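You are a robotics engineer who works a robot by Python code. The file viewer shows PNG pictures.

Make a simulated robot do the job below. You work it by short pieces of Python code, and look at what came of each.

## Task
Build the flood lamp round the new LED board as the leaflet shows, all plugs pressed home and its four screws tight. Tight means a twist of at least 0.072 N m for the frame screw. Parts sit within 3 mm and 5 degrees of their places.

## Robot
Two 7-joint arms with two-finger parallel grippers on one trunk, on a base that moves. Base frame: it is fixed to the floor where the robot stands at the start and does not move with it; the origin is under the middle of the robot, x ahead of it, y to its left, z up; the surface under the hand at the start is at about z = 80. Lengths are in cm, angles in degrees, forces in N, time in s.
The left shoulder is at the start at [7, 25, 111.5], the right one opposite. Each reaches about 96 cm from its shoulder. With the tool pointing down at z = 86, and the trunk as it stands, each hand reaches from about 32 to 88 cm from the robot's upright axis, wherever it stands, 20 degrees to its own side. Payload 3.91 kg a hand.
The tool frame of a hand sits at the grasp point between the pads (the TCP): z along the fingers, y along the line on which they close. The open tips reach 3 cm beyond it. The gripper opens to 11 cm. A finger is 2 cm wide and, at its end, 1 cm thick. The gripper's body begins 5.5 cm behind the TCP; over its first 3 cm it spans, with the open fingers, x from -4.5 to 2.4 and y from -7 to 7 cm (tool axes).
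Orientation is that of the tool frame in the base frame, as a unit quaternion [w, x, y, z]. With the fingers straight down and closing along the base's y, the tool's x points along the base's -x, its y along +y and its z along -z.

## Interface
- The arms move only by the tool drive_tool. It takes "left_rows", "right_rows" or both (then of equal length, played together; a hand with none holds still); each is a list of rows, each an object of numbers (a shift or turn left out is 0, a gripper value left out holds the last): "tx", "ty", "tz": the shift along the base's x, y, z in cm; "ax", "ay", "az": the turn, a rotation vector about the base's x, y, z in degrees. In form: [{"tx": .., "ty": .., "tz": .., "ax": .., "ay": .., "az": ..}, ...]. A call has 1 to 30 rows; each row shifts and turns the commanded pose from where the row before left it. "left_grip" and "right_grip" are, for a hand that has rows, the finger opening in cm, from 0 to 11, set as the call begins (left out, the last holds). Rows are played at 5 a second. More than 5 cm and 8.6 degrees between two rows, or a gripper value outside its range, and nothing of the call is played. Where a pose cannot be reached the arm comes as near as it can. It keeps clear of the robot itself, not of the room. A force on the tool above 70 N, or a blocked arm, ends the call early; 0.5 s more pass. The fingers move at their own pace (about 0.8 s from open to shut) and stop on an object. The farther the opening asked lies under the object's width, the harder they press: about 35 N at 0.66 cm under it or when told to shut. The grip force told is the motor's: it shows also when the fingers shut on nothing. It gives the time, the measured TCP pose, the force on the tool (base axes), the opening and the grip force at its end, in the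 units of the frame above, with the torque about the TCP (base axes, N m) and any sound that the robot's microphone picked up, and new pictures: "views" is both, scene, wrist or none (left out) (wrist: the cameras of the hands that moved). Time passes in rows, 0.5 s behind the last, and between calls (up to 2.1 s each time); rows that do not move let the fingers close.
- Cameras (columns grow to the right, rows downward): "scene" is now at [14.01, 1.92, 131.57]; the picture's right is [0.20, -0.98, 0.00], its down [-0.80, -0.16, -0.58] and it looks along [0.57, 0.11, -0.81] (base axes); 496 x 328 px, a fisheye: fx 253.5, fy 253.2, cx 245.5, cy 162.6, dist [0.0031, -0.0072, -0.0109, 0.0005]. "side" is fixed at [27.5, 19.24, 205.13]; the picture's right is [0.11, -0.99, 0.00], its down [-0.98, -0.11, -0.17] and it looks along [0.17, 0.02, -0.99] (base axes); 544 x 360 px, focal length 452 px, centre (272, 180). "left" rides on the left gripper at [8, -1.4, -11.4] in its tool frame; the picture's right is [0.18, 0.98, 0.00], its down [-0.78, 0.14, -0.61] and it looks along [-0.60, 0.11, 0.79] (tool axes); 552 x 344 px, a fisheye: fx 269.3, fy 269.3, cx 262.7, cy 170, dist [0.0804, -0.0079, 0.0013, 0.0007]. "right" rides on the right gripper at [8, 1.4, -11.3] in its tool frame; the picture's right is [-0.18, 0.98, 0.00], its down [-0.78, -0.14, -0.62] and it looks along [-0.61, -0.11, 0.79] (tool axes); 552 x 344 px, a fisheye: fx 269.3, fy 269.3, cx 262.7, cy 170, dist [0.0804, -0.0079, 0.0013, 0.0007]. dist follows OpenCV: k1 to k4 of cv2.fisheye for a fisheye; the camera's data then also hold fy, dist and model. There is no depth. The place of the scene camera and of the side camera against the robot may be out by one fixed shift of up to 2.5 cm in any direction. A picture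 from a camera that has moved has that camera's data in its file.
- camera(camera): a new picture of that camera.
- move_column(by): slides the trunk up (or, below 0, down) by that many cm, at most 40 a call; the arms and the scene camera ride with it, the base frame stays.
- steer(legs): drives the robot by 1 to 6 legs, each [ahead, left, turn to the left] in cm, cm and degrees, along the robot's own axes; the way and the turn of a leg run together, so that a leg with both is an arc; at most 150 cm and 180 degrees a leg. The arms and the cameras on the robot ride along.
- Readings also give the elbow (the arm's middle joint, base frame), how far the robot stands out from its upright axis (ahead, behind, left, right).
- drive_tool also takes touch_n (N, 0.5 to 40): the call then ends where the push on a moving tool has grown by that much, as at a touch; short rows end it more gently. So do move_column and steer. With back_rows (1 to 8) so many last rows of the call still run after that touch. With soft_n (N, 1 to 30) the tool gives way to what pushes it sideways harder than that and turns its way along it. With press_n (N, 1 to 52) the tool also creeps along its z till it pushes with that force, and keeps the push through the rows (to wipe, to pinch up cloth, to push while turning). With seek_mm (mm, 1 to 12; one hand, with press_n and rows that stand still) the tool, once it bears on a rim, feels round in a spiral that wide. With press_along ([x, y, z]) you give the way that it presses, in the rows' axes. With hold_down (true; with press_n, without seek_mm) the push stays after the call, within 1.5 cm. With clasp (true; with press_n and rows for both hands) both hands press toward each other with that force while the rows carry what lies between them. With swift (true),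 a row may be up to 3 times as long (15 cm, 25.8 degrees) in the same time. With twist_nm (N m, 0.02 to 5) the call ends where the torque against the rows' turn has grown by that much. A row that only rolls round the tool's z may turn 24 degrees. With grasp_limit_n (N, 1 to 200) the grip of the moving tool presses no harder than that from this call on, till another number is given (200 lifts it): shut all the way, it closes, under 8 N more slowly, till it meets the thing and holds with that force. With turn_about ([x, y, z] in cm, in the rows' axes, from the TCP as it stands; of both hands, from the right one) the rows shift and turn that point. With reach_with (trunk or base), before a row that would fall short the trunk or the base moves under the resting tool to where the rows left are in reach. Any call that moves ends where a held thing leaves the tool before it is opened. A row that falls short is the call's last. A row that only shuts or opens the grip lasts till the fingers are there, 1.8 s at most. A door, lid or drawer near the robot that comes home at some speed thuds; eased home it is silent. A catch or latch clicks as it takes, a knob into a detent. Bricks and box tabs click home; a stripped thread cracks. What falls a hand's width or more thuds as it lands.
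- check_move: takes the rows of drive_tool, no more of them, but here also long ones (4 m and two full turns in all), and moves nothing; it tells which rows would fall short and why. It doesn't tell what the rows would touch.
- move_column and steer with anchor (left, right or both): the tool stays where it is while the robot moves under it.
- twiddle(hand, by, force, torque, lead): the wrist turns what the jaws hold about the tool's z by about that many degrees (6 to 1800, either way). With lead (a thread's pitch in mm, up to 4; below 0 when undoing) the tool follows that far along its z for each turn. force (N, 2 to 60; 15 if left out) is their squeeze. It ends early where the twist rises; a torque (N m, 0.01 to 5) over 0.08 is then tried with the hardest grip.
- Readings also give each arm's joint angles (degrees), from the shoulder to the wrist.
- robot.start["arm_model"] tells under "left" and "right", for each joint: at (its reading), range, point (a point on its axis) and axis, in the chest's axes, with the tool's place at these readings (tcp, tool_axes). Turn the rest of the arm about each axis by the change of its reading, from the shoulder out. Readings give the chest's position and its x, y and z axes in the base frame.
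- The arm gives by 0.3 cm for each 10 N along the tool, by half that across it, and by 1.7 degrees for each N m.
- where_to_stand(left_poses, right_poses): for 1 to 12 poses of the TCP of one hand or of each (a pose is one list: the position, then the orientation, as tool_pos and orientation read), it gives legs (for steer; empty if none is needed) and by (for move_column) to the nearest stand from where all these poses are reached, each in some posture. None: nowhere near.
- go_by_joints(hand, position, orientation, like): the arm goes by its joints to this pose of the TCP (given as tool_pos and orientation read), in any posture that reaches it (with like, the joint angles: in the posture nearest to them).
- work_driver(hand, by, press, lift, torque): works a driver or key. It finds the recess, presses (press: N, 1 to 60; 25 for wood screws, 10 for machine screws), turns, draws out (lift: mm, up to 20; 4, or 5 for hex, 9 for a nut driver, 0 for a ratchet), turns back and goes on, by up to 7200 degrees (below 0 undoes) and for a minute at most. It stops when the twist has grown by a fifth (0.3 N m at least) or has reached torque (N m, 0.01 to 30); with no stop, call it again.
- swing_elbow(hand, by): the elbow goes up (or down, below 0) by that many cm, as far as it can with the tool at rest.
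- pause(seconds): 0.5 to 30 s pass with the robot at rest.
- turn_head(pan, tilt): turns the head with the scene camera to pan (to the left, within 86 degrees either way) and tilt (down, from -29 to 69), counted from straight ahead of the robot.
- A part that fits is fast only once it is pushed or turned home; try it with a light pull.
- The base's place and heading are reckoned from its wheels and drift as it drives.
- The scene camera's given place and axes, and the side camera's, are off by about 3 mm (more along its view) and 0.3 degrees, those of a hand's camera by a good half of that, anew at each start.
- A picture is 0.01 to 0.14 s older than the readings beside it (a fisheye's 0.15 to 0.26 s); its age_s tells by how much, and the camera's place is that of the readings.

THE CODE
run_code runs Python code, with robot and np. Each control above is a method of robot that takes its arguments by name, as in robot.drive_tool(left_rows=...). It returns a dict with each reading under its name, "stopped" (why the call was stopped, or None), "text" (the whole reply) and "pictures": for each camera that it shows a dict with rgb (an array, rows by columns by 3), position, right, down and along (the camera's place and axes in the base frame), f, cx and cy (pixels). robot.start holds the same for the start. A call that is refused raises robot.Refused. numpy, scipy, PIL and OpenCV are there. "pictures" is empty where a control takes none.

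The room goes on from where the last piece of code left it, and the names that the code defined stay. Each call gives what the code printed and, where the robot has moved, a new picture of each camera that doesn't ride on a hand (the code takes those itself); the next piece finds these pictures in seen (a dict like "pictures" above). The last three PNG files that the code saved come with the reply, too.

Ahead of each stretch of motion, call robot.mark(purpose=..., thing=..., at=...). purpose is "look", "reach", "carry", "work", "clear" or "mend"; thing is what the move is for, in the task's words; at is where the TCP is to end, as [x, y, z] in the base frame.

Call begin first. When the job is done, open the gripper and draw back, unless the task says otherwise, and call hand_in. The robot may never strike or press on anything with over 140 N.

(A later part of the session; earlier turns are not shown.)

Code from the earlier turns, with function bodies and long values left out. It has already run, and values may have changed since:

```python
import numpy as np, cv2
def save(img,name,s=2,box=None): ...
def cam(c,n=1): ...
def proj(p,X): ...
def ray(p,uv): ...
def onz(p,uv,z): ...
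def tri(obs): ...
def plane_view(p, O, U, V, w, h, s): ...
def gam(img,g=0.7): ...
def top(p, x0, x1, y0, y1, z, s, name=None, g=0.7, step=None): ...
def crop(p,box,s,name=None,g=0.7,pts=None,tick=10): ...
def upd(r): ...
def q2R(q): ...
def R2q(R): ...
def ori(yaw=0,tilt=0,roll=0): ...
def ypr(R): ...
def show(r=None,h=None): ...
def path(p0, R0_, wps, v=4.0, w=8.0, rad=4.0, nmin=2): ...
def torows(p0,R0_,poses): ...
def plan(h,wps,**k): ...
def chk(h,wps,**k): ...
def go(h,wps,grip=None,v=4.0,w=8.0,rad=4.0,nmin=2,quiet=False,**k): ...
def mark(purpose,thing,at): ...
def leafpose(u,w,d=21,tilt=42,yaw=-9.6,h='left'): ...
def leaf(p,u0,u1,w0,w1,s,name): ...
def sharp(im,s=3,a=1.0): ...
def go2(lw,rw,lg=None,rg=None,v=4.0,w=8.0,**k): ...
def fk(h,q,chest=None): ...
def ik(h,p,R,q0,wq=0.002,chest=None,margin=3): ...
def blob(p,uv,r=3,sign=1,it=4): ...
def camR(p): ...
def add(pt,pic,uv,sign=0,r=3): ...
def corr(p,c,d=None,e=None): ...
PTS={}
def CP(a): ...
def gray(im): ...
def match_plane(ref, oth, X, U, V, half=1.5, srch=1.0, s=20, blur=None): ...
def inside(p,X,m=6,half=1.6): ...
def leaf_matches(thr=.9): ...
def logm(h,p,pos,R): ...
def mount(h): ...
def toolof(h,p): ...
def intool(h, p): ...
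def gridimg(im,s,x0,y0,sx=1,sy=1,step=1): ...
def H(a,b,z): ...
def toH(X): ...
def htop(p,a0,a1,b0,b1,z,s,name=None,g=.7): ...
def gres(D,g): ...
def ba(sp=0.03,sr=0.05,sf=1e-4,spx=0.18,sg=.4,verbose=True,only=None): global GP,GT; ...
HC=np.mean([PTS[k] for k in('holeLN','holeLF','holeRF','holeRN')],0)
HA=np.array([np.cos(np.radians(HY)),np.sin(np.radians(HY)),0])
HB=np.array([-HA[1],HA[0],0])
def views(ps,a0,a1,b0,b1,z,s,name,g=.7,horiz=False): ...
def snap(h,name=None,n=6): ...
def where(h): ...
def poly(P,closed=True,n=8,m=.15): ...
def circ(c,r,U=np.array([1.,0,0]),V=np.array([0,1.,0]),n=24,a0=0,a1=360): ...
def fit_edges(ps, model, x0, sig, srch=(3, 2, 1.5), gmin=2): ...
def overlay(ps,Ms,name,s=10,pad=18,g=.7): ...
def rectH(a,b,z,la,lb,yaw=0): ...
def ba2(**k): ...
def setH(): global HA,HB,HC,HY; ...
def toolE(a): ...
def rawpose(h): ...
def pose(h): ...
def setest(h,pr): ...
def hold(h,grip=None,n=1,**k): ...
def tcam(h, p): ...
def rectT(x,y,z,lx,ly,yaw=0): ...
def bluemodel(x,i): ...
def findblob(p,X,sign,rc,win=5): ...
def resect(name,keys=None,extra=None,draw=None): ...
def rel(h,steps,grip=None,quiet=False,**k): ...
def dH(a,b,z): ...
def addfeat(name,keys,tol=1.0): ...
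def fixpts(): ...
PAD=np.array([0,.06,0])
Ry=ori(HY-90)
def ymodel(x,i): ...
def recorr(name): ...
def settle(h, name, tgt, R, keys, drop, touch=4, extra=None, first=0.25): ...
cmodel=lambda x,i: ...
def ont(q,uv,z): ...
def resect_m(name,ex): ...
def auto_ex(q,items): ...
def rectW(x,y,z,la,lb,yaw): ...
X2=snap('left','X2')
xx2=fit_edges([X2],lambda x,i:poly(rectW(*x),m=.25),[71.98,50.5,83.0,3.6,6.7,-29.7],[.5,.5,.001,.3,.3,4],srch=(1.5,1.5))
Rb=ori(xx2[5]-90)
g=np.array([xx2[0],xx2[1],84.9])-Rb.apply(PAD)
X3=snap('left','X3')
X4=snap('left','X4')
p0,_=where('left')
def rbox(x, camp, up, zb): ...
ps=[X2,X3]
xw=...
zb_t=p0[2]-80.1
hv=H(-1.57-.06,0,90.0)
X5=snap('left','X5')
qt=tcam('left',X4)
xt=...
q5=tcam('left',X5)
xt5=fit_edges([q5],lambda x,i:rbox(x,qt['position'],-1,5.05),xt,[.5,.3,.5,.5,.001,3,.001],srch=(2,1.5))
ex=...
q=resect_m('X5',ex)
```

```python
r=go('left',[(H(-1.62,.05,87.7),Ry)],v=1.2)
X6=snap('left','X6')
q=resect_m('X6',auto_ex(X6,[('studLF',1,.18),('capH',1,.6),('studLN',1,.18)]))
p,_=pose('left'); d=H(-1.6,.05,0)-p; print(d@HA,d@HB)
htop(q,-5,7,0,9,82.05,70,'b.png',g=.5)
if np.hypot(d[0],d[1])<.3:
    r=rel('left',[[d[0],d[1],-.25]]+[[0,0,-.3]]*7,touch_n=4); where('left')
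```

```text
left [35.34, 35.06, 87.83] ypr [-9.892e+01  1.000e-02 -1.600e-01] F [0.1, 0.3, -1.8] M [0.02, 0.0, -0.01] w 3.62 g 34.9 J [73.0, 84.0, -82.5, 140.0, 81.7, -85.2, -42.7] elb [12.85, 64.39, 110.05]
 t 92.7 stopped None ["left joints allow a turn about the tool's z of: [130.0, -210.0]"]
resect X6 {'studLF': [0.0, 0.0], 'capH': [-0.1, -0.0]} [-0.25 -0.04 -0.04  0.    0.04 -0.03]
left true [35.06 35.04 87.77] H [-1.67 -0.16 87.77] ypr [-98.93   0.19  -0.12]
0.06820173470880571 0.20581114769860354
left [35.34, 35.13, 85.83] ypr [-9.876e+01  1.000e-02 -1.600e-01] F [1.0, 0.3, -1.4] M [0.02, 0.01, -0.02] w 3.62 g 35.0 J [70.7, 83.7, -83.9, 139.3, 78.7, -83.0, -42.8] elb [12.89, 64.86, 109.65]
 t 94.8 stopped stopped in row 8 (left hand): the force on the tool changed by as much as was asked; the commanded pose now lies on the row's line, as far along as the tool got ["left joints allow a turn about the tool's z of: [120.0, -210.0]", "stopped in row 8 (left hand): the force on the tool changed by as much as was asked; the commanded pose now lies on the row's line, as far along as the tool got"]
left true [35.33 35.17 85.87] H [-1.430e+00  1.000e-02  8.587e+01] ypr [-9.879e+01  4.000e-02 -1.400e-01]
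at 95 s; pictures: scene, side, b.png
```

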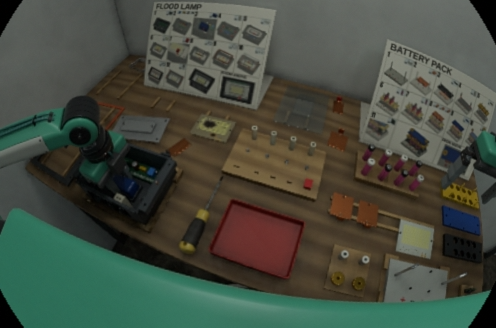

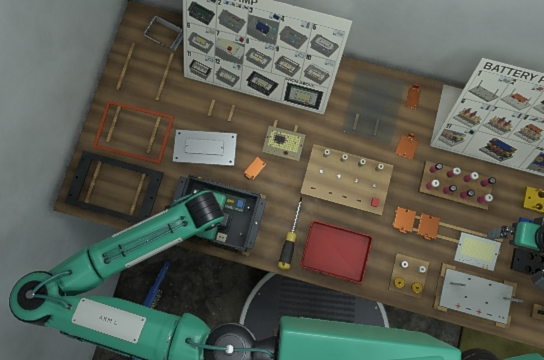

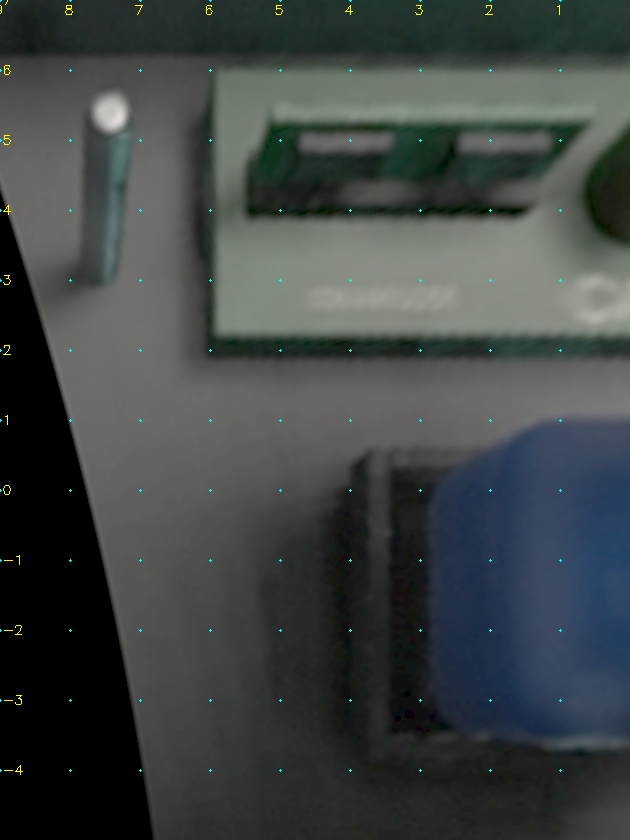

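```python
mark('clear','dark blue box',H(-1.5,0,95))
hold('left',4.3)
p0,_=pose('left')
go('left',[(p0+[0,0,8.5],None)],v=4,quiet=True)
X7=snap('left','X7')
s=PTS['sp0']
mark('reach','spacer 1',[s[0],s[1],86.6])
go('left',[(p0+[2,-3,9.5],None),([s[0],s[1]+2,95],Ry),([s[0]-.06,s[1],90.3],Ry)],rad=3,grip=2.8)
P1=snap('left','P1')
def spfit(q,s):
    m=lambda x,i:np.concatenate([circ(np.array([x[0],x[1],s[2]]),x[2]),circ(np.array([x[0],x[1],s[2]]),x[3],n=12)])
    u=findblob(q,s,-1,.3,win=8); c=onz(q,u,s[2])
    x=fit_edges([q],m,[c[0],c[1],.72,.32],[.2,.2,.1,.1],srch=(2,1.5)); return x,m(x,0)
x,M=spfit(P1,s); overlay([P1],[M],'a.png',pad=35)
save(gam(X7['rgb']),'b.png',2.5)
```

```text
left [35.49, 35.23, 85.96] ypr [-9.892e+01  1.000e-02 -1.600e-01] F [-0.5, -0.1, 0.1] M [0.02, -0.02, -0.04] w 4.34 g 0.1 J [70.7, 83.6, -83.8, 139.1, 78.8, -83.1, -42.9] elb [13.11, 64.58, 109.52]
 t 95.4 stopped None ["left joints allow a turn about the tool's z of: [120.0, -210.0]"]
left [56.56, 7.51, 90.33] ypr [-9.949e+01  1.600e-01  1.000e-02] F [0.4, 0.4, 0.1] M [0.0, -0.02, 0.01] w 2.85 g 0.2 J [80.7, 28.1, -81.5, 100.8, 82.5, -95.2, -27.7] elb [42.81, 42.18, 106.17]
 t 100.0 stopped None ["left joints allow a turn about the tool's z of: [140.0, -200.0]"]
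fit [56.668  7.435  0.686  0.348] n 35 / 36 rms 0.35
at 100 s; pictures: scene, side, a.png, b.png
```

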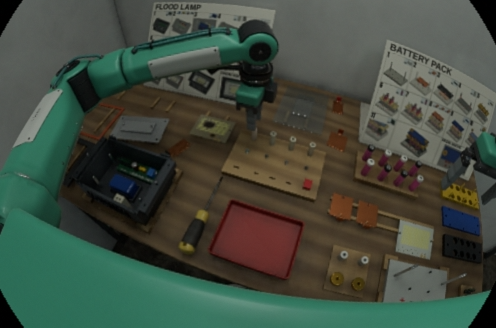

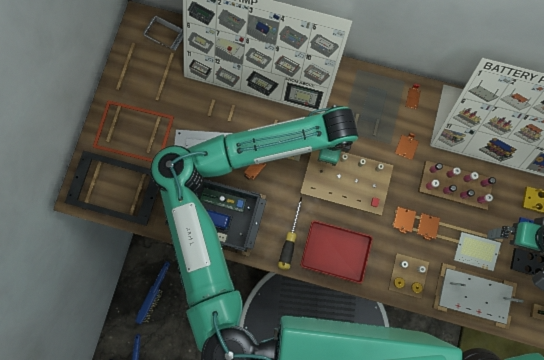

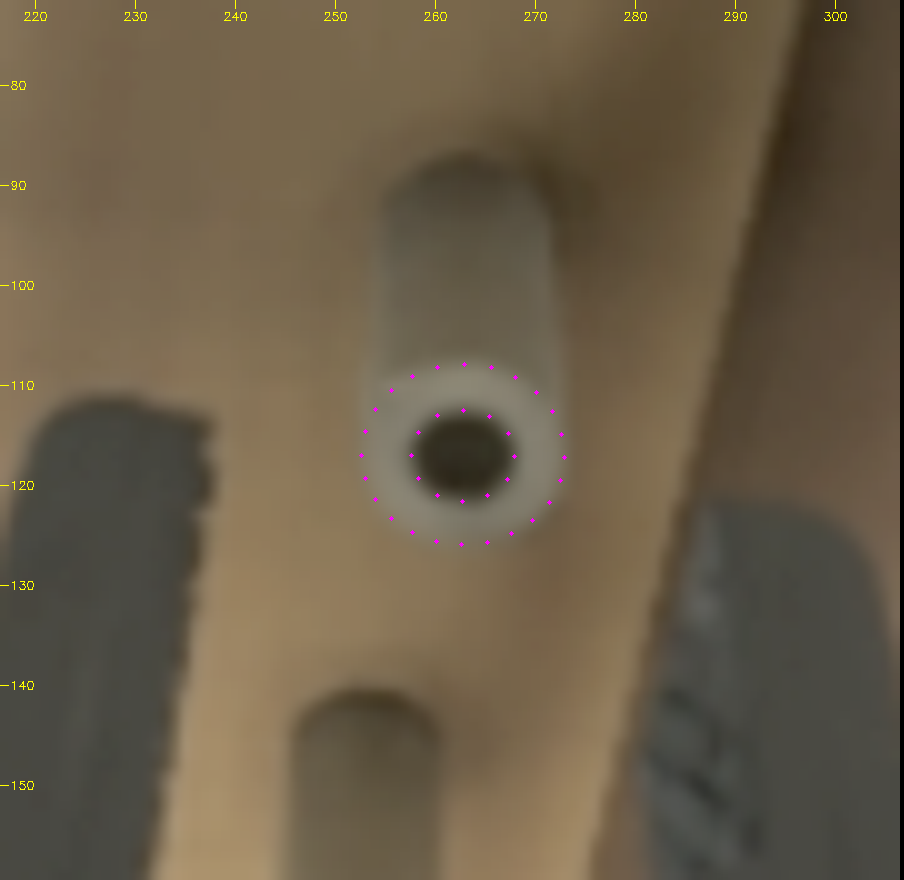

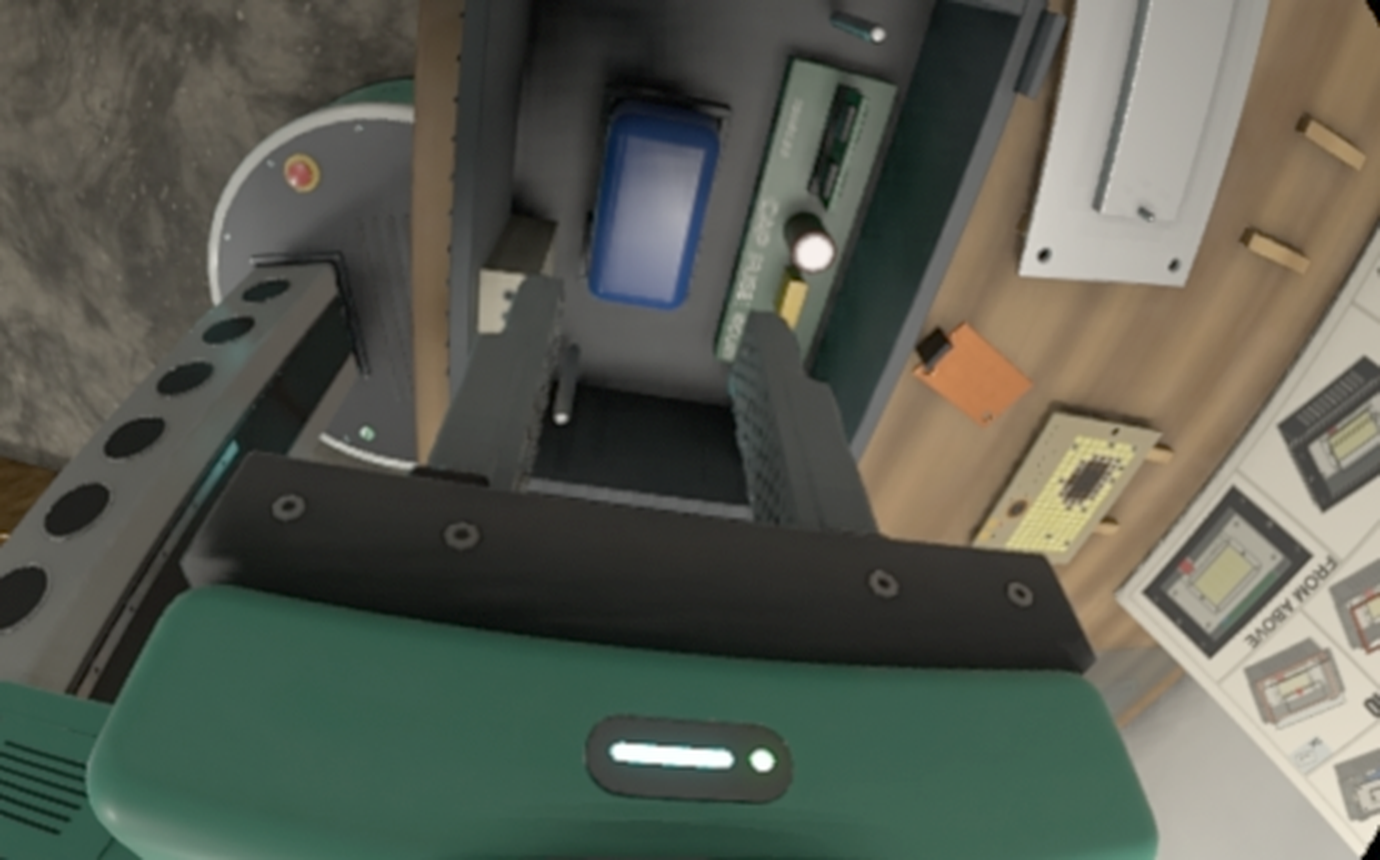

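```python
def sp_pick(P,x,s,stud,nm):
    setest('left',P['tool'])
    g=np.array([x[0],x[1],86.6])-Ry.apply(PAD)
    go('left',[(g,Ry)],v=1.5,quiet=True)
    hold('left',0.6)
    p0,_=pose('left'); A=snap('left'); zt=p0[2]-s[2]
    t=PTS[stud]; hv=np.array([t[0],t[1],92.4])-Ry.apply(PAD)
    mark('carry',nm,[t[0],t[1],85.8])
    go('left',[(p0+[0,0,3],None),(p0+[0,0,10],None),(hv+[0,0,4.2],Ry),(hv,Ry)],rad=3)
    B=snap('left','SP')
    qt=tcam('left',B); m=lambda x,i:np.concatenate([circ(np.array([x[0],x[1],zt]),x[2],n=12)])
    u=findblob(qt,np.array([0,.06,zt]),-1,.33,win=8); c=ont(qt,u,zt)
    xt=fit_edges([qt],m,[c[0],c[1],.34],[.2,.2,.05],srch=(2,1.5)); print('zt',zt)
    return B,xt,zt
B,xt,zt=sp_pick(P1,x,s,'studLF','spacer 1')
save(gam(B['rgb']),'b.png',2.5); crop(B,(220,70,310,190),8,'a.png');
```

```text
left [56.85, 7.42, 86.69] ypr [-99.08  -0.38  -0.27] F [-0.2, 0.8, -0.2] M [0.0, 0.02, 0.01] w 1.3 g 21.6 J [78.6, 27.7, -84.1, 99.5, 80.1, -92.5, -27.8] elb [42.7, 41.51, 104.62]
 t 102.3 stopped None ["left joints allow a turn about the tool's z of: [140.0, -210.0]"]
left [41.27, 41.98, 92.48] ypr [-9.892e+01 -1.000e-02  1.600e-01] F [-0.3, -0.5, 0.5] M [-0.02, 0.02, 0.02] w 1.3 g 21.7 J [74.4, 85.7, -74.3, 127.1, 88.9, -90.4, -57.7] elb [11.98, 64.63, 111.25]
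 t 106.2 stopped None ["left joints allow a turn about the tool's z of: [110.0, -230.0]"]
fit [-0.115  0.044  0.353] n 12 / 12 rms 0.12
zt 1.182408644651133
at 106 s; pictures: scene, side, b.png, a.png
```

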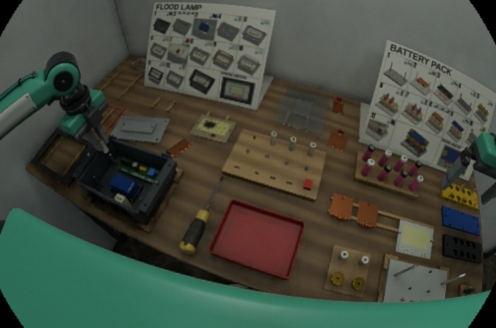

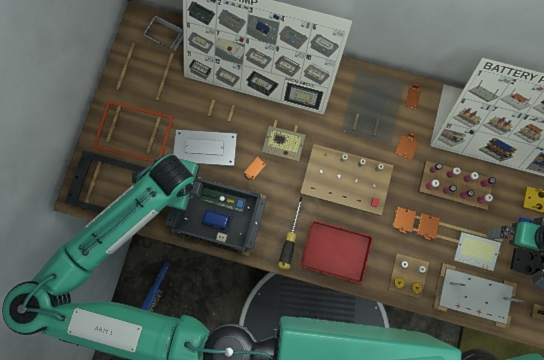

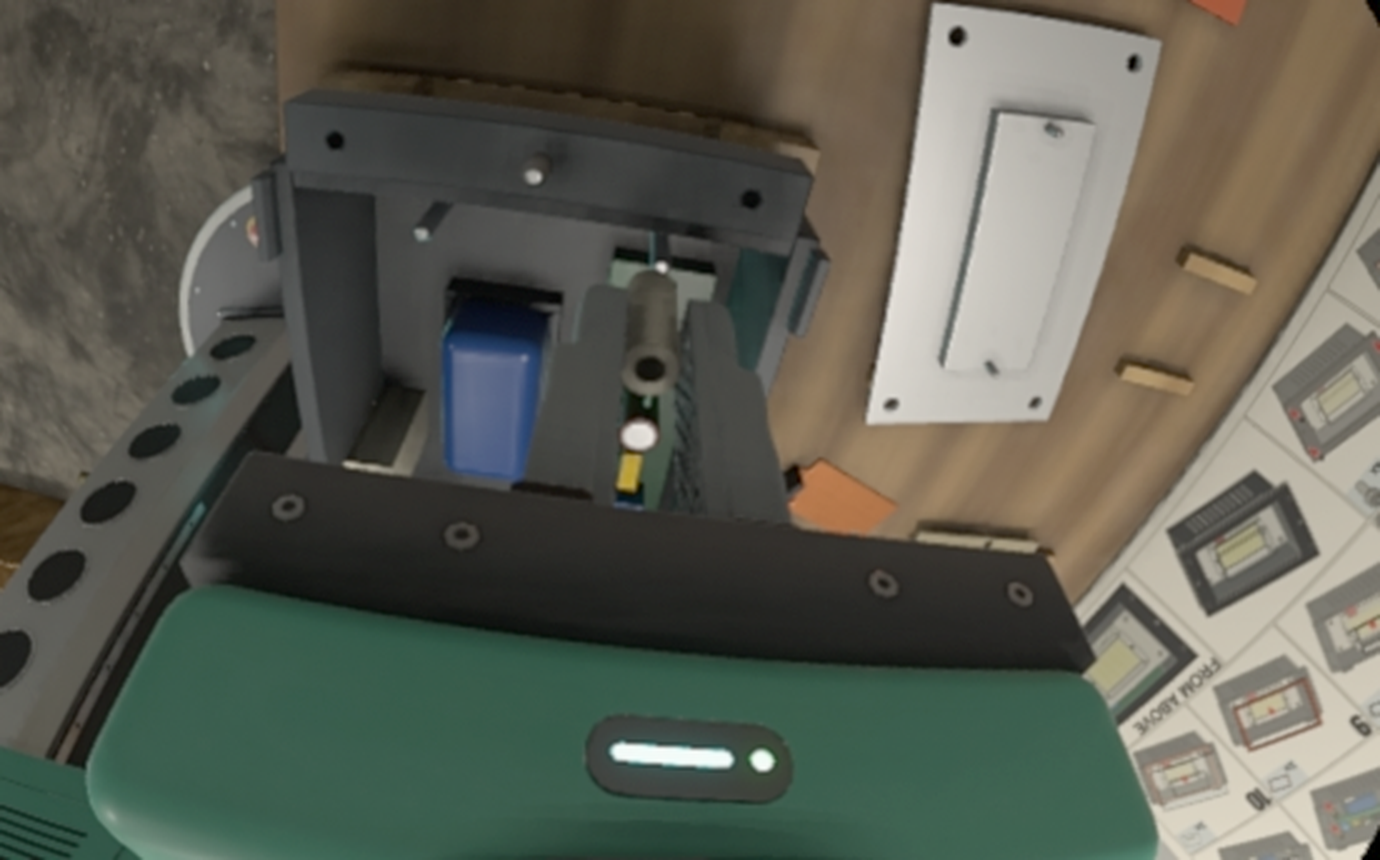

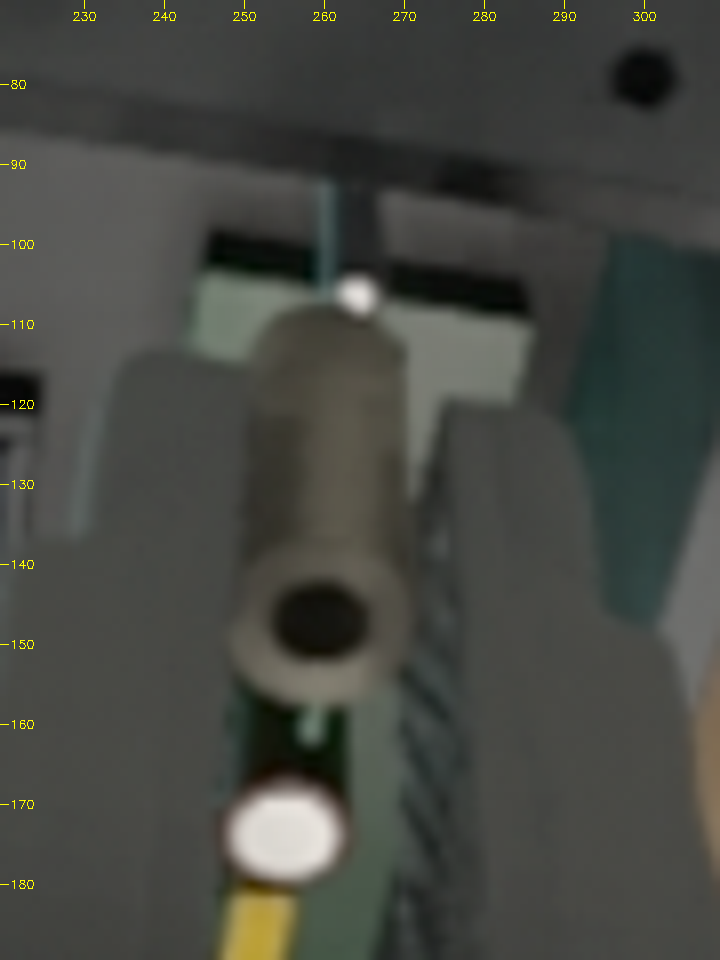

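```python
def sp_bottom(B,xt,zt):
    qt=tcam('left',B); zb=zt+3.9
    m=lambda x,i:circ(np.array([x[0],x[1],zb]),.68,n=14,a0=-80,a1=85)
    xb=fit_edges([qt],m,xt[:2],[.15,.15],srch=(2.5,1.5))
    overlay([qt],[m(xb,0)],'a.png',pad=20)
    return np.array([(xb[0]+xt[0])/2,(xb[1]+xt[1])/2,zb])
ALL=[('holeLN',-1,.22),('holeLF',-1,.22),('pinL',1,.2),('studLN',1,.18),('studLF',1,.18),('capH',1,.6)]
bt=sp_bottom(B,xt,zt); print(bt)
q=resect_m('SP',auto_ex(B,ALL))
def sp_place(stud,bt,items):
    t=PTS[stud]; tg=t-Ry.apply(bt)
    go('left',[(tg+[0,0,.65],Ry)],v=.8,quiet=True)
    B=snap('left','SP'); q=resect_m('SP',auto_ex(B,items)); p,Rn=pose('left'); d=t-Rn.apply(bt)-p; print('corr',(d@HA).round(2),(d@HB).round(2),d[2].round(2))
    if np.hypot(d[0],d[1])>.3: return None
    return rel('left',[[d[0],d[1],-.15],[0,0,-.25],[0,0,-.3]]+[[0,0,-.45]]*12,touch_n=4)
r=sp_place('studLF',bt,[i for i in ALL if i[0]!='studLF']); where('left')
```

```text
fit [-0.101  0.062] n 13 / 14 rms 0.29
[-0.1078055   0.05258406  5.08240864]
resect SP {'holeLN': [-0.4, -0.0], 'holeLF': [-0.0, -0.2], 'pinL': [0.2, 0.1], 'studLN': [-0.0, 0.1], 'studLF': [0.1, 0.5], 'capH': [-0.1, -0.6]} [-0.16  0.05  0.11  0.05  0.12 -0.01]
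left true [41.14 42.   92.54] H [ 3.23  7.67 92.54] ypr [-9.898e+01  1.000e-02  2.100e-01]
resect SP {'holeLN': [-0.4, -0.1], 'holeLF': [0.1, -0.1], 'pinL': [0.3, 0.2], 'studLN': [0.1, 0.2], 'capH': [-1.0, -0.8]} [-0.05 -0.16  0.03  0.05  0.16 -0.05]
left true [41.56 41.81 91.32] H [ 3.68  7.55 91.32] ypr [-98.94   0.     0.16]
corr -0.14 0.09 -0.51
left [41.77, 41.84, 85.86] ypr [-9.908e+01  7.000e-02  9.000e-02] F [0.2, -0.5, 0.0] M [-0.03, -0.02, 0.02] w 1.3 g 21.8 J [67.4, 84.3, -78.1, 125.5, 81.9, -82.4, -57.5] elb [12.46, 64.53, 109.83]
 t 110.8 stopped stopped in row 15 (left hand): the force on the tool changed by as much as was asked; the commanded pose now lies on the row's line, as far along as the tool got ["left joints allow a turn about the tool's z of: [110.0, -230.0]", "stopped in row 15 (left hand): the force on the tool changed by as much as was asked; the commanded pose now lies on the row's line, as far along as the tool got"]
left true [41.69 41.85 85.88] H [ 3.8   7.61 85.88] ypr [-99.04   0.12   0.1 ]
at 111 s; pictures: scene, side, a.png
```

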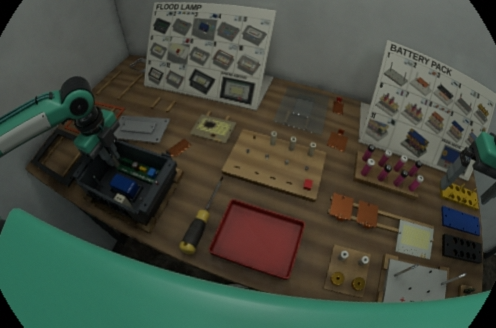

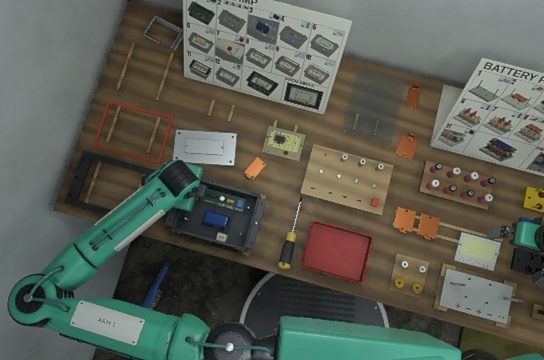

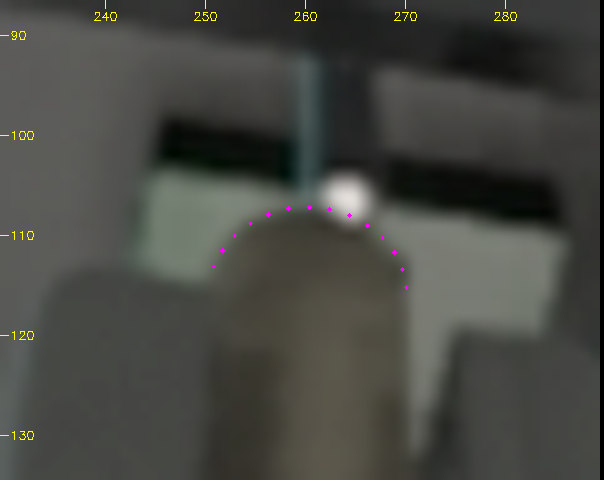

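```python
HPTS=['holeLN','holeLF','holeRF','holeRN','pinL','pinR','studLN','studLF','studRN','studRF','card1','card2','blue1','blue2','fuse1','fuse2','cap1','cap2','red1','red2','pcbLN','pcbLF','capH']
def shiftH(d):
    global HC
    HC=HC+np.array(d)
    for k in HPTS: PTS[k]=PTS[k]+np.array(d)
shiftH([.15,-.04,-.03])
def sp_next(i,nm,prev):
    p0,_=pose('left'); mark('clear',prev,p0+[0,0,8])
    hold('left',2.0)
    s=PTS['sp%d'%i]; mark('reach',nm,[s[0],s[1],86.6])
    go('left',[(p0+[0,0,9],None),([s[0],s[1]+1,95],Ry),([s[0]-.06,s[1],90.0],Ry)],rad=3,grip=2.5)
    P=snap('left'); x,M=spfit(P,s); overlay([P],[M],'c.png',pad=25,s=6); return P,x,s
P,x,s=sp_next(1,'spacer 2','spacer 1')
assert np.hypot(*(x[:2]-s[:2]))<.45
B,xt,zt=sp_pick(P,x,s,'studLN','spacer 2')
bt=sp_bottom(B,xt,zt); print(bt)
q=resect_m('SP',auto_ex(B,[i for i in ALL if i[0] not in('studLN',)]))
save(gam(B['rgb']),'b.png',2)
```

```text
left [41.85, 41.84, 85.88] ypr [-9.901e+01  7.000e-02  9.000e-02] F [1.0, 0.5, 0.1] M [0.04, -0.01, 0.0] w 2.01 g 0.0 J [67.4, 84.2, -78.1, 125.4, 81.9, -82.5, -57.5] elb [12.54, 64.61, 110.2]
 t 111.4 stopped None ["left joints allow a turn about the tool's z of: [110.0, -230.0]"]
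left [55.64, 2.54, 90.13] ypr [-9.892e+01 -7.000e-02 -9.000e-02] F [1.2, 1.1, -0.1] M [0.01, 0.04, 0.0] w 2.49 g 0.0 J [78.9, 21.5, -80.1, 98.8, 80.4, -97.1, -23.2] elb [44.24, 37.72, 105.06]
 t 115.5 stopped None ["left joints allow a turn about the tool's z of: [140.0, -200.0]"]
fit [55.805  2.619  0.686  0.357] n 35 / 36 rms 0.32
left [56.08, 2.54, 86.56] ypr [-9.957e+01 -7.000e-02 -9.000e-02] F [0.2, -0.7, -0.4] M [0.0, 0.01, -0.01] w 1.3 g 24.5 J [76.3, 21.3, -81.8, 97.2, 77.6, -94.6, -25.0] elb [43.9, 37.58, 103.09]
 t 117.2 stopped None ["left joints allow a turn about the tool's z of: [140.0, -200.0]"]
left [34.3, 42.68, 92.42] ypr [-9.908e+01  6.000e-02  2.500e-01] F [-0.3, 1.9, -0.4] M [0.01, 0.03, 0.02] w 1.29 g 24.0 J [72.9, 96.7, -74.8, 136.4, 90.0, -87.1, -59.0] elb [4.4, 64.71, 113.32]
 t 121.5 stopped None ["left joints allow a turn about the tool's z of: [110.0, -230.0]"]
fit [-0.095  0.042  0.353] n 12 / 12 rms 0.14
zt 1.0483217183334261
fit [-0.079  0.035] n 12 / 14 rms 0.1
[-0.08710496  0.03839401  4.94832172]
resect SP {'holeLN': [0.2, -0.0], 'holeLF': [0.3, -0.0], 'pinL': [-0.2, 0.1], 'studLF': [-0.3, -0.0], 'capH': [0.0, -0.0]} [ 0.04  0.03 -0.06  0.04 -0.01  0.01]
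left true [34.32 42.82 92.36] H [-3.78  7.42 92.36] ypr [-9.899e+01  6.000e-02  2.100e-01]
at 122 s; pictures: scene, side, c.png, a.png, b.png
```

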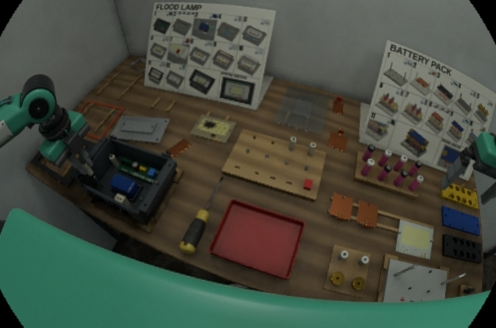

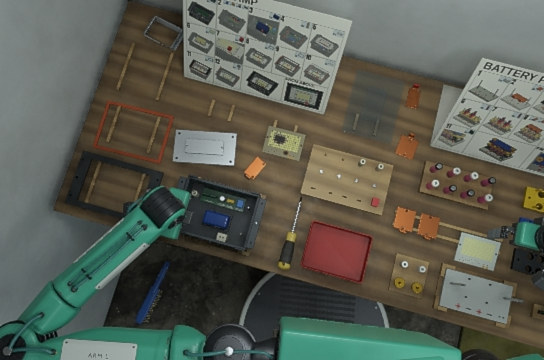

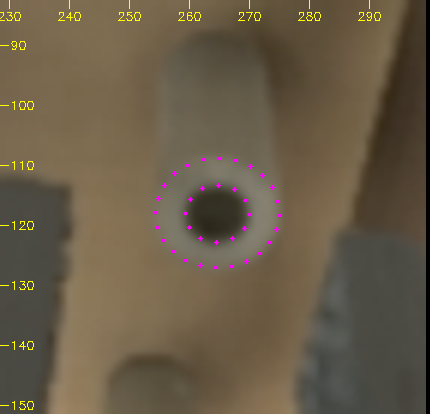

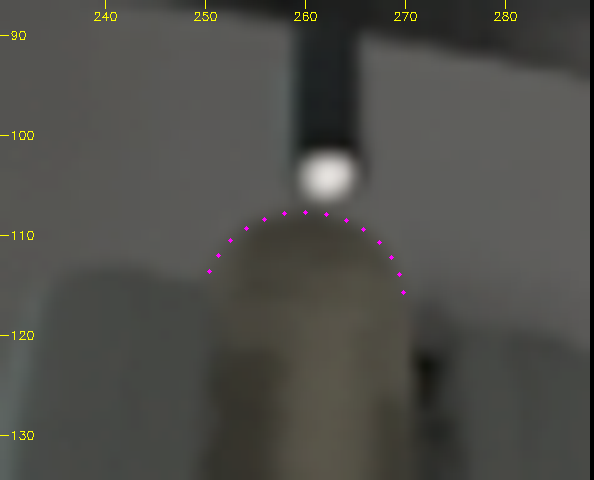

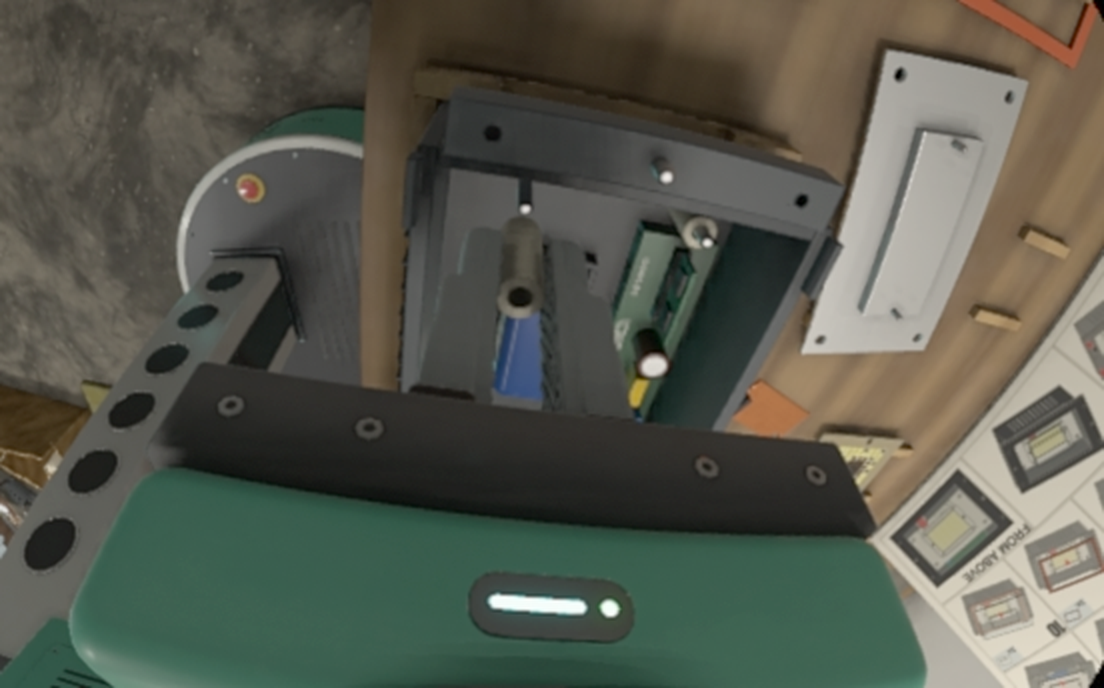

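```python
r=sp_place('studLN',bt,[i for i in ALL if i[0]!='studLN']); p,_=where('left')
if r is not None and p[2]<86.2:
    print(robot.check_move(left_rows=plan('left',[(p+[0,0,9],None),([55.3,-1.5,95],Ry),([55.2,-2.5,90],Ry)],rad=3))['text'])
```

```text
resect SP {'holeLN': [0.1, -0.1], 'holeLF': [0.4, 0.4], 'pinL': [-0.7, 0.1], 'studLF': [-0.3, -0.0], 'capH': [0.3, -0.2]} [-0.06 -0.18  0.01  0.03 -0.04 -0.02]
left true [34.64 42.94 91.4 ] H [-3.49  7.59 91.4 ] ypr [-98.99   0.34  -0.3 ]
corr -0.11 0.07 -0.66
left [34.57, 43.1, 85.78] ypr [-99.08   0.27  -0.38] F [-0.6, -0.1, 0.1] M [-0.01, -0.01, -0.03] w 1.29 g 23.9 J [65.7, 95.0, -80.6, 134.3, 81.4, -78.1, -58.7] elb [5.89, 65.07, 112.74]
 t 126.2 stopped stopped in row 15 (left hand): the force on the tool changed by as much as was asked; the commanded pose now lies on the row's line, as far along as the tool got ["left joints allow a turn about the tool's z of: [110.0, -230.0]", "stopped in row 15 (left hand): the force on the tool changed by as much as was asked; the commanded pose now lies on the row's line, as far along as the tool got"]
left true [34.55 43.11 85.71] H [-3.6   7.74 85.71] ypr [-99.08   0.27  -0.4 ]
every row is in reach
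at 126 s; pictures: scene, side
```

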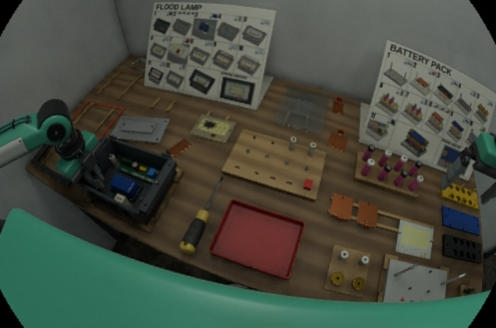

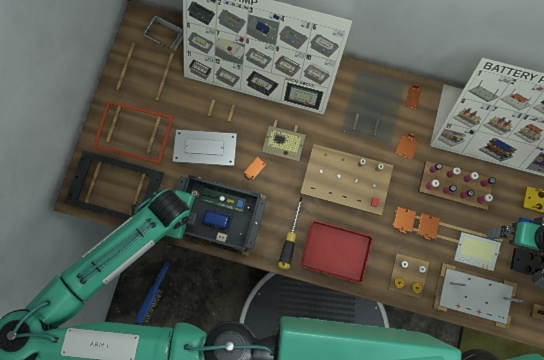

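```python
P,x,s=sp_next(2,'spacer 3','spacer 2')
assert np.hypot(*(x[:2]-s[:2]))<.45
B,xt,zt=sp_pick(P,x,s,'studRF','spacer 3')
bt=sp_bottom(B,xt,zt); print(bt)
RI=[('holeRN',-1,.22),('holeRF',-1,.22),('pinR',1,.2),('studRN',1,.18),('capH',1,.6),('red1',-1,.11),('red2',-1,.11)]
q=resect_m('SP',auto_ex(B,RI+[('studRF',1,.18)]))
save(gam(B['rgb']),'b.png',2)
```

```text
left [34.56, 43.13, 85.87] ypr [-99.08   0.27  -0.38] F [0.8, -0.2, -0.2] M [0.05, 0.01, 0.0] w 2.0 g 0.0 J [65.7, 95.1, -80.5, 134.3, 81.5, -78.1, -58.8] elb [5.6, 64.81, 112.77]
 t 126.7 stopped None ["left joints allow a turn about the tool's z of: [110.0, -230.0]"]
left [55.06, -2.41, 89.96] ypr [-99.01  -0.34   0.14] F [-0.7, -0.8, 1.2] M [0.0, -0.01, 0.0] w 2.48 g 0.1 J [80.9, 15.1, -83.2, 95.0, 81.2, -95.3, -20.0] elb [45.69, 33.72, 106.51]
 t 131.3 stopped None ["left joints allow a turn about the tool's z of: [150.0, -200.0]"]
fit [55.197 -2.486  0.684  0.354] n 35 / 36 rms 0.36
left [55.26, -2.56, 86.65] ypr [-98.92   0.24   0.1 ] F [0.2, 0.5, 0.2] M [0.01, -0.01, 0.03] w 1.28 g 24.5 J [78.7, 15.0, -84.3, 94.1, 79.1, -93.2, -20.8] elb [45.44, 33.45, 104.12]
 t 133.1 stopped None ["left joints allow a turn about the tool's z of: [150.0, -200.0]"]
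left [39.05, 26.91, 92.28] ypr [-98.92   0.24   0.1 ] F [0.4, -0.6, 0.2] M [-0.01, -0.01, -0.01] w 1.28 g 25.1 J [75.3, 66.4, -73.4, 137.3, 88.2, -96.2, -29.0] elb [24.55, 61.15, 107.4]
 t 136.6 stopped None ["left joints allow a turn about the tool's z of: [140.0, -200.0]"]
fit [-0.009  0.026  0.361] n 11 / 12 rms 0.26
zt 1.1158556466375131
fit [0.057 0.03 ] n 14 / 14 rms 0.28
[0.02364425 0.02796126 5.01585565]
resect SP {'holeRN': [-0.2, 0.1], 'pinR': [0.7, -0.3], 'studRN': [-0.0, -0.0], 'red1': [0.0, 0.2], 'red2': [-0.1, -0.0]} [ 0.02  0.02 -0.04  0.02  0.04  0.06]
left true [39.04 27.01 92.27] H [ 3.37 -7.45 92.27] ypr [-9.884e+01  1.800e-01  2.000e-02]
at 137 s; pictures: scene, side, c.png, a.png, b.png
```

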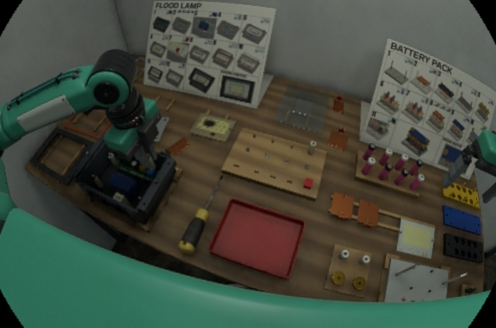

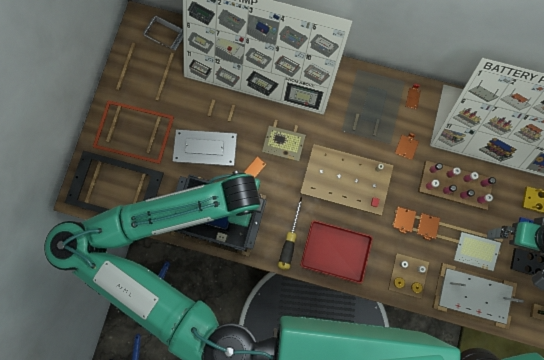

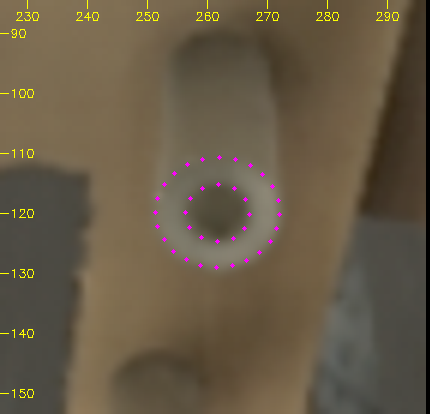

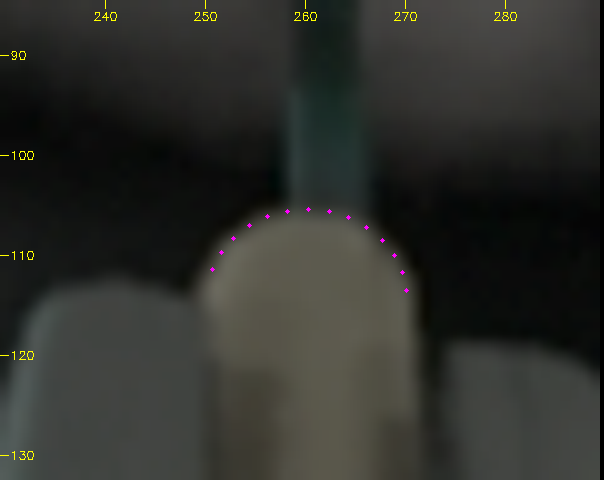

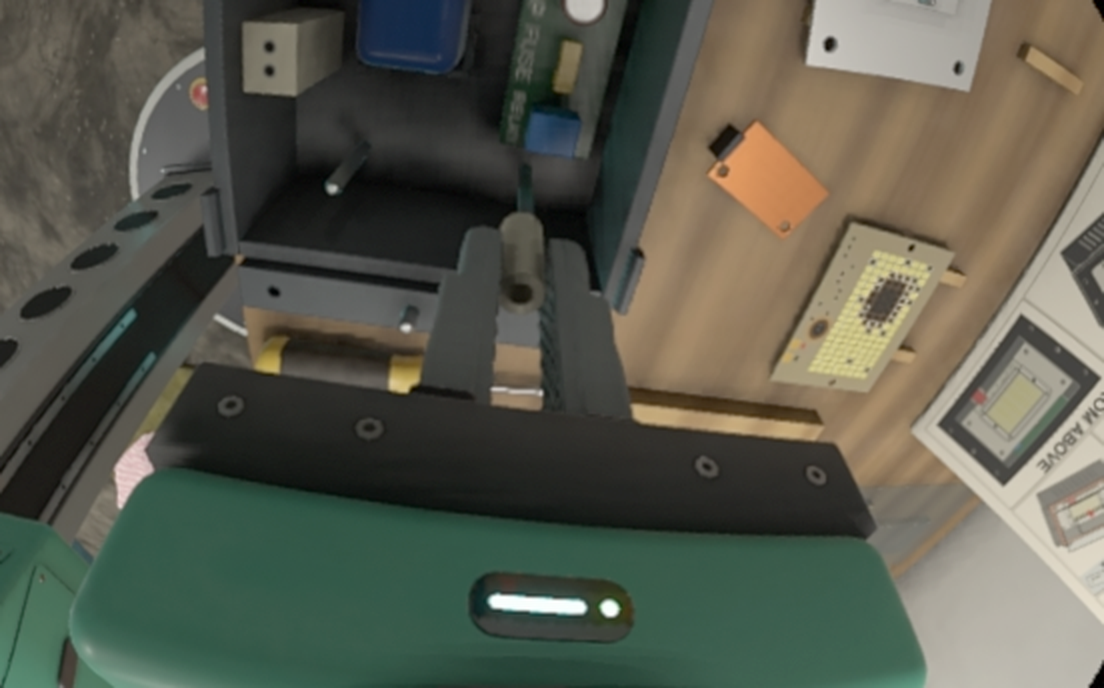

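```python
def sp_place(stud,bt,items):
    t=PTS[stud]; tg=t-Ry.apply(bt)+[0,0,.65]; p,_=pose('left'); tg[:2]=p[:2]+.7*(tg[:2]-p[:2])
    go('left',[(tg,Ry)],v=.8,quiet=True)
    B=snap('left','SP'); q=resect_m('SP',auto_ex(B,items)); p,Rn=pose('left'); d=t-Rn.apply(bt)-p; print('corr',(d@HA).round(2),(d@HB).round(2),d[2].round(2))
    if np.hypot(d[0],d[1])>.3: return None
    return rel('left',[[d[0],d[1],-.15],[0,0,-.25],[0,0,-.3]]+[[0,0,-.45]]*12,touch_n=4)
r=sp_place('studRF',bt,RI); p,_=where('left')
t=PTS['studRN']
print(robot.check_move(left_rows=plan('left',[(p+[0,0,10],None),([t[0],t[1],96.5],Ry),([t[0],t[1],85.8],Ry)],rad=1))['text'])
```

```text
resect SP {'holeRN': [-0.2, 0.1], 'pinR': [1.0, -0.2], 'studRN': [-0.0, 0.0], 'red1': [-0.1, 0.1], 'red2': [-0.1, -0.0]} [-0.02 -0.01  0.09  0.    0.1   0.09]
left true [39.2  26.75 91.51] H [ 3.57 -7.68 91.51] ypr [-99.43  -0.22  -0.22]
corr 0.03 0.04 -0.71
left [39.3, 26.6, 90.58] ypr [-99.49  -0.38  -0.28] F [0.2, -0.8, 1.1] M [-0.03, -0.01, 0.01] w 1.28 g 24.5 J [74.4, 65.6, -76.1, 136.8, 85.2, -94.7, -29.3] elb [24.84, 60.61, 107.21]
 t 139.3 stopped stopped in row 6 (left hand): the force on the tool changed by as much as was asked; the commanded pose now lies on the row's line, as far along as the tool got ["left joints allow a turn about the tool's z of: [140.0, -200.0]", "stopped in row 6 (left hand): the force on the tool changed by as much as was asked; the commanded pose now lies on the row's line, as far along as the tool got"]
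left true [39.33 26.65 90.57] H [ 3.72 -7.76 90.57] ypr [-99.48  -0.39  -0.19]
left hand would fall short: row 5, 6, 7 (row 5: joint 4 at its end (1 is at the shoulder); short by 1.4 cm and 0.0 degrees; the last pose is in reach with the trunk moved by 5.0 cm; with reach_with the robot looks for a place from which the rows are in reach)
at 139 s; pictures: scene, side
```

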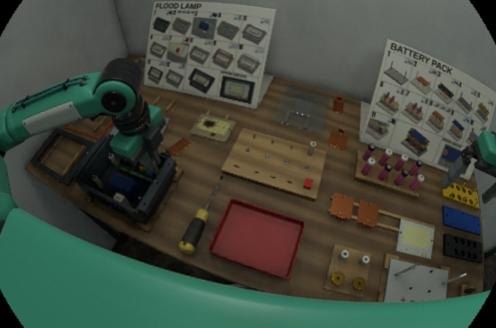

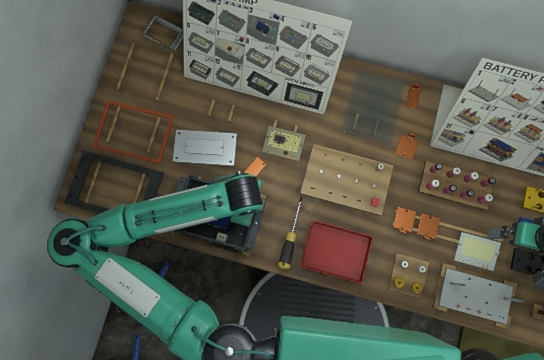

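```python
B=snap('left','SP'); q=resect_m('SP',auto_ex(B,RI))
qt=tcam('left',B); u=findblob(qt,np.array([0,.06,zt]),-1,.33,win=8); c=ont(qt,u,zt); print(c)
bt2=sp_bottom(B,c,zt); p,Rn=pose('left'); d=PTS['studRF']-Rn.apply(bt2)-p; print(bt2,d@HA,d@HB,d[2])
crop(B,(225,65,300,170),10,'b.png',g=.55);
```

```text
resect SP {'holeRN': [-0.5, 0.1], 'holeRF': [0.1, -3.6], 'pinR': [0.4, -0.1], 'studRN': [-0.1, 0.3], 'red1': [0.0, 0.1], 'red2': [-0.0, -0.0]} [-0.02  0.05 -0.01  0.03  0.28  0.2 ]
left true [39.31 26.74 90.55] H [ 3.69 -7.67 90.55] ypr [-99.27  -0.38  -0.38]
[ 0.07074078 -0.07103616  1.11585565]
fit [0.051 0.036] n 14 / 14 rms 0.31
[ 0.06090721 -0.01735228  5.01585565] -0.024483170950093204 -0.01983656688140767 0.24627661182810812
at 139 s; pictures: a.png, b.png
```

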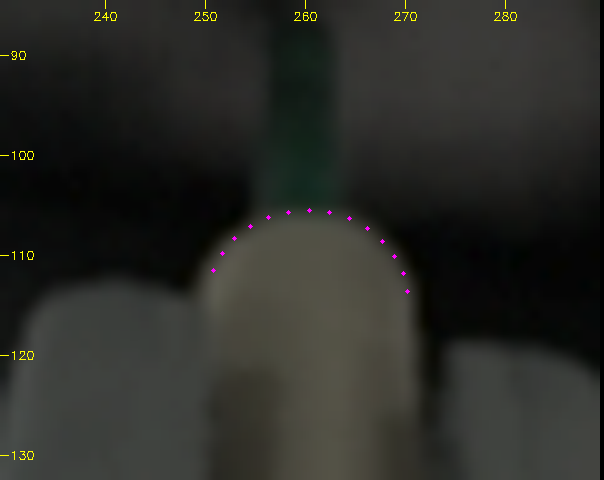

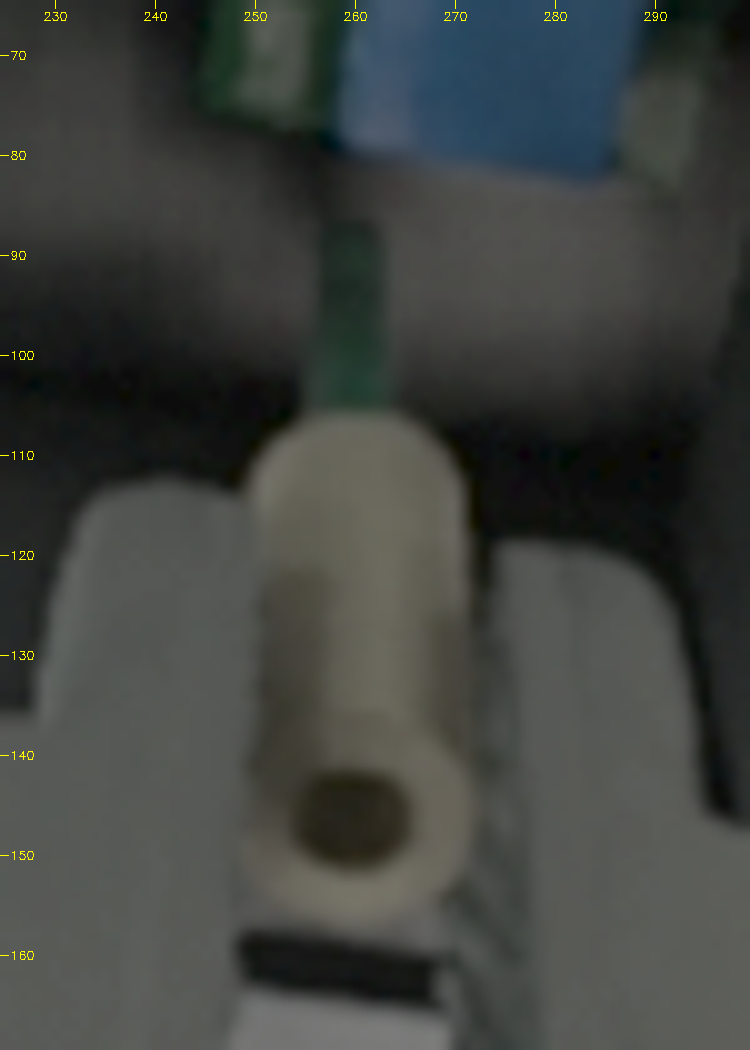

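```python
mark('work','spacer 3',[PTS['studRF'][0],PTS['studRF'][1],85.8])
r=hold('left',n=3,press_n=8,seek_mm=2); p,_=where('left')
```

```text
left [39.13, 26.68, 85.76] ypr [-9.908e+01 -3.200e-01 -3.000e-02] F [2.1, 0.4, 9.3] M [0.07, -0.1, -0.04] w 1.28 g 25.2 J [66.7, 65.5, -77.1, 136.2, 77.0, -91.2, -29.6] elb [24.3, 60.71, 104.63]
 t 160.3 stopped None ["left joints allow a turn about the tool's z of: [140.0, -200.0]", 'the left tool went since the first touch: [-0.18, -0.05, -0.06]']
left true [39.09 26.68 85.75] H [ 3.48 -7.76 85.75] ypr [-9.906e+01 -3.100e-01  1.000e-02]
at 160 s; pictures: scene, side
```

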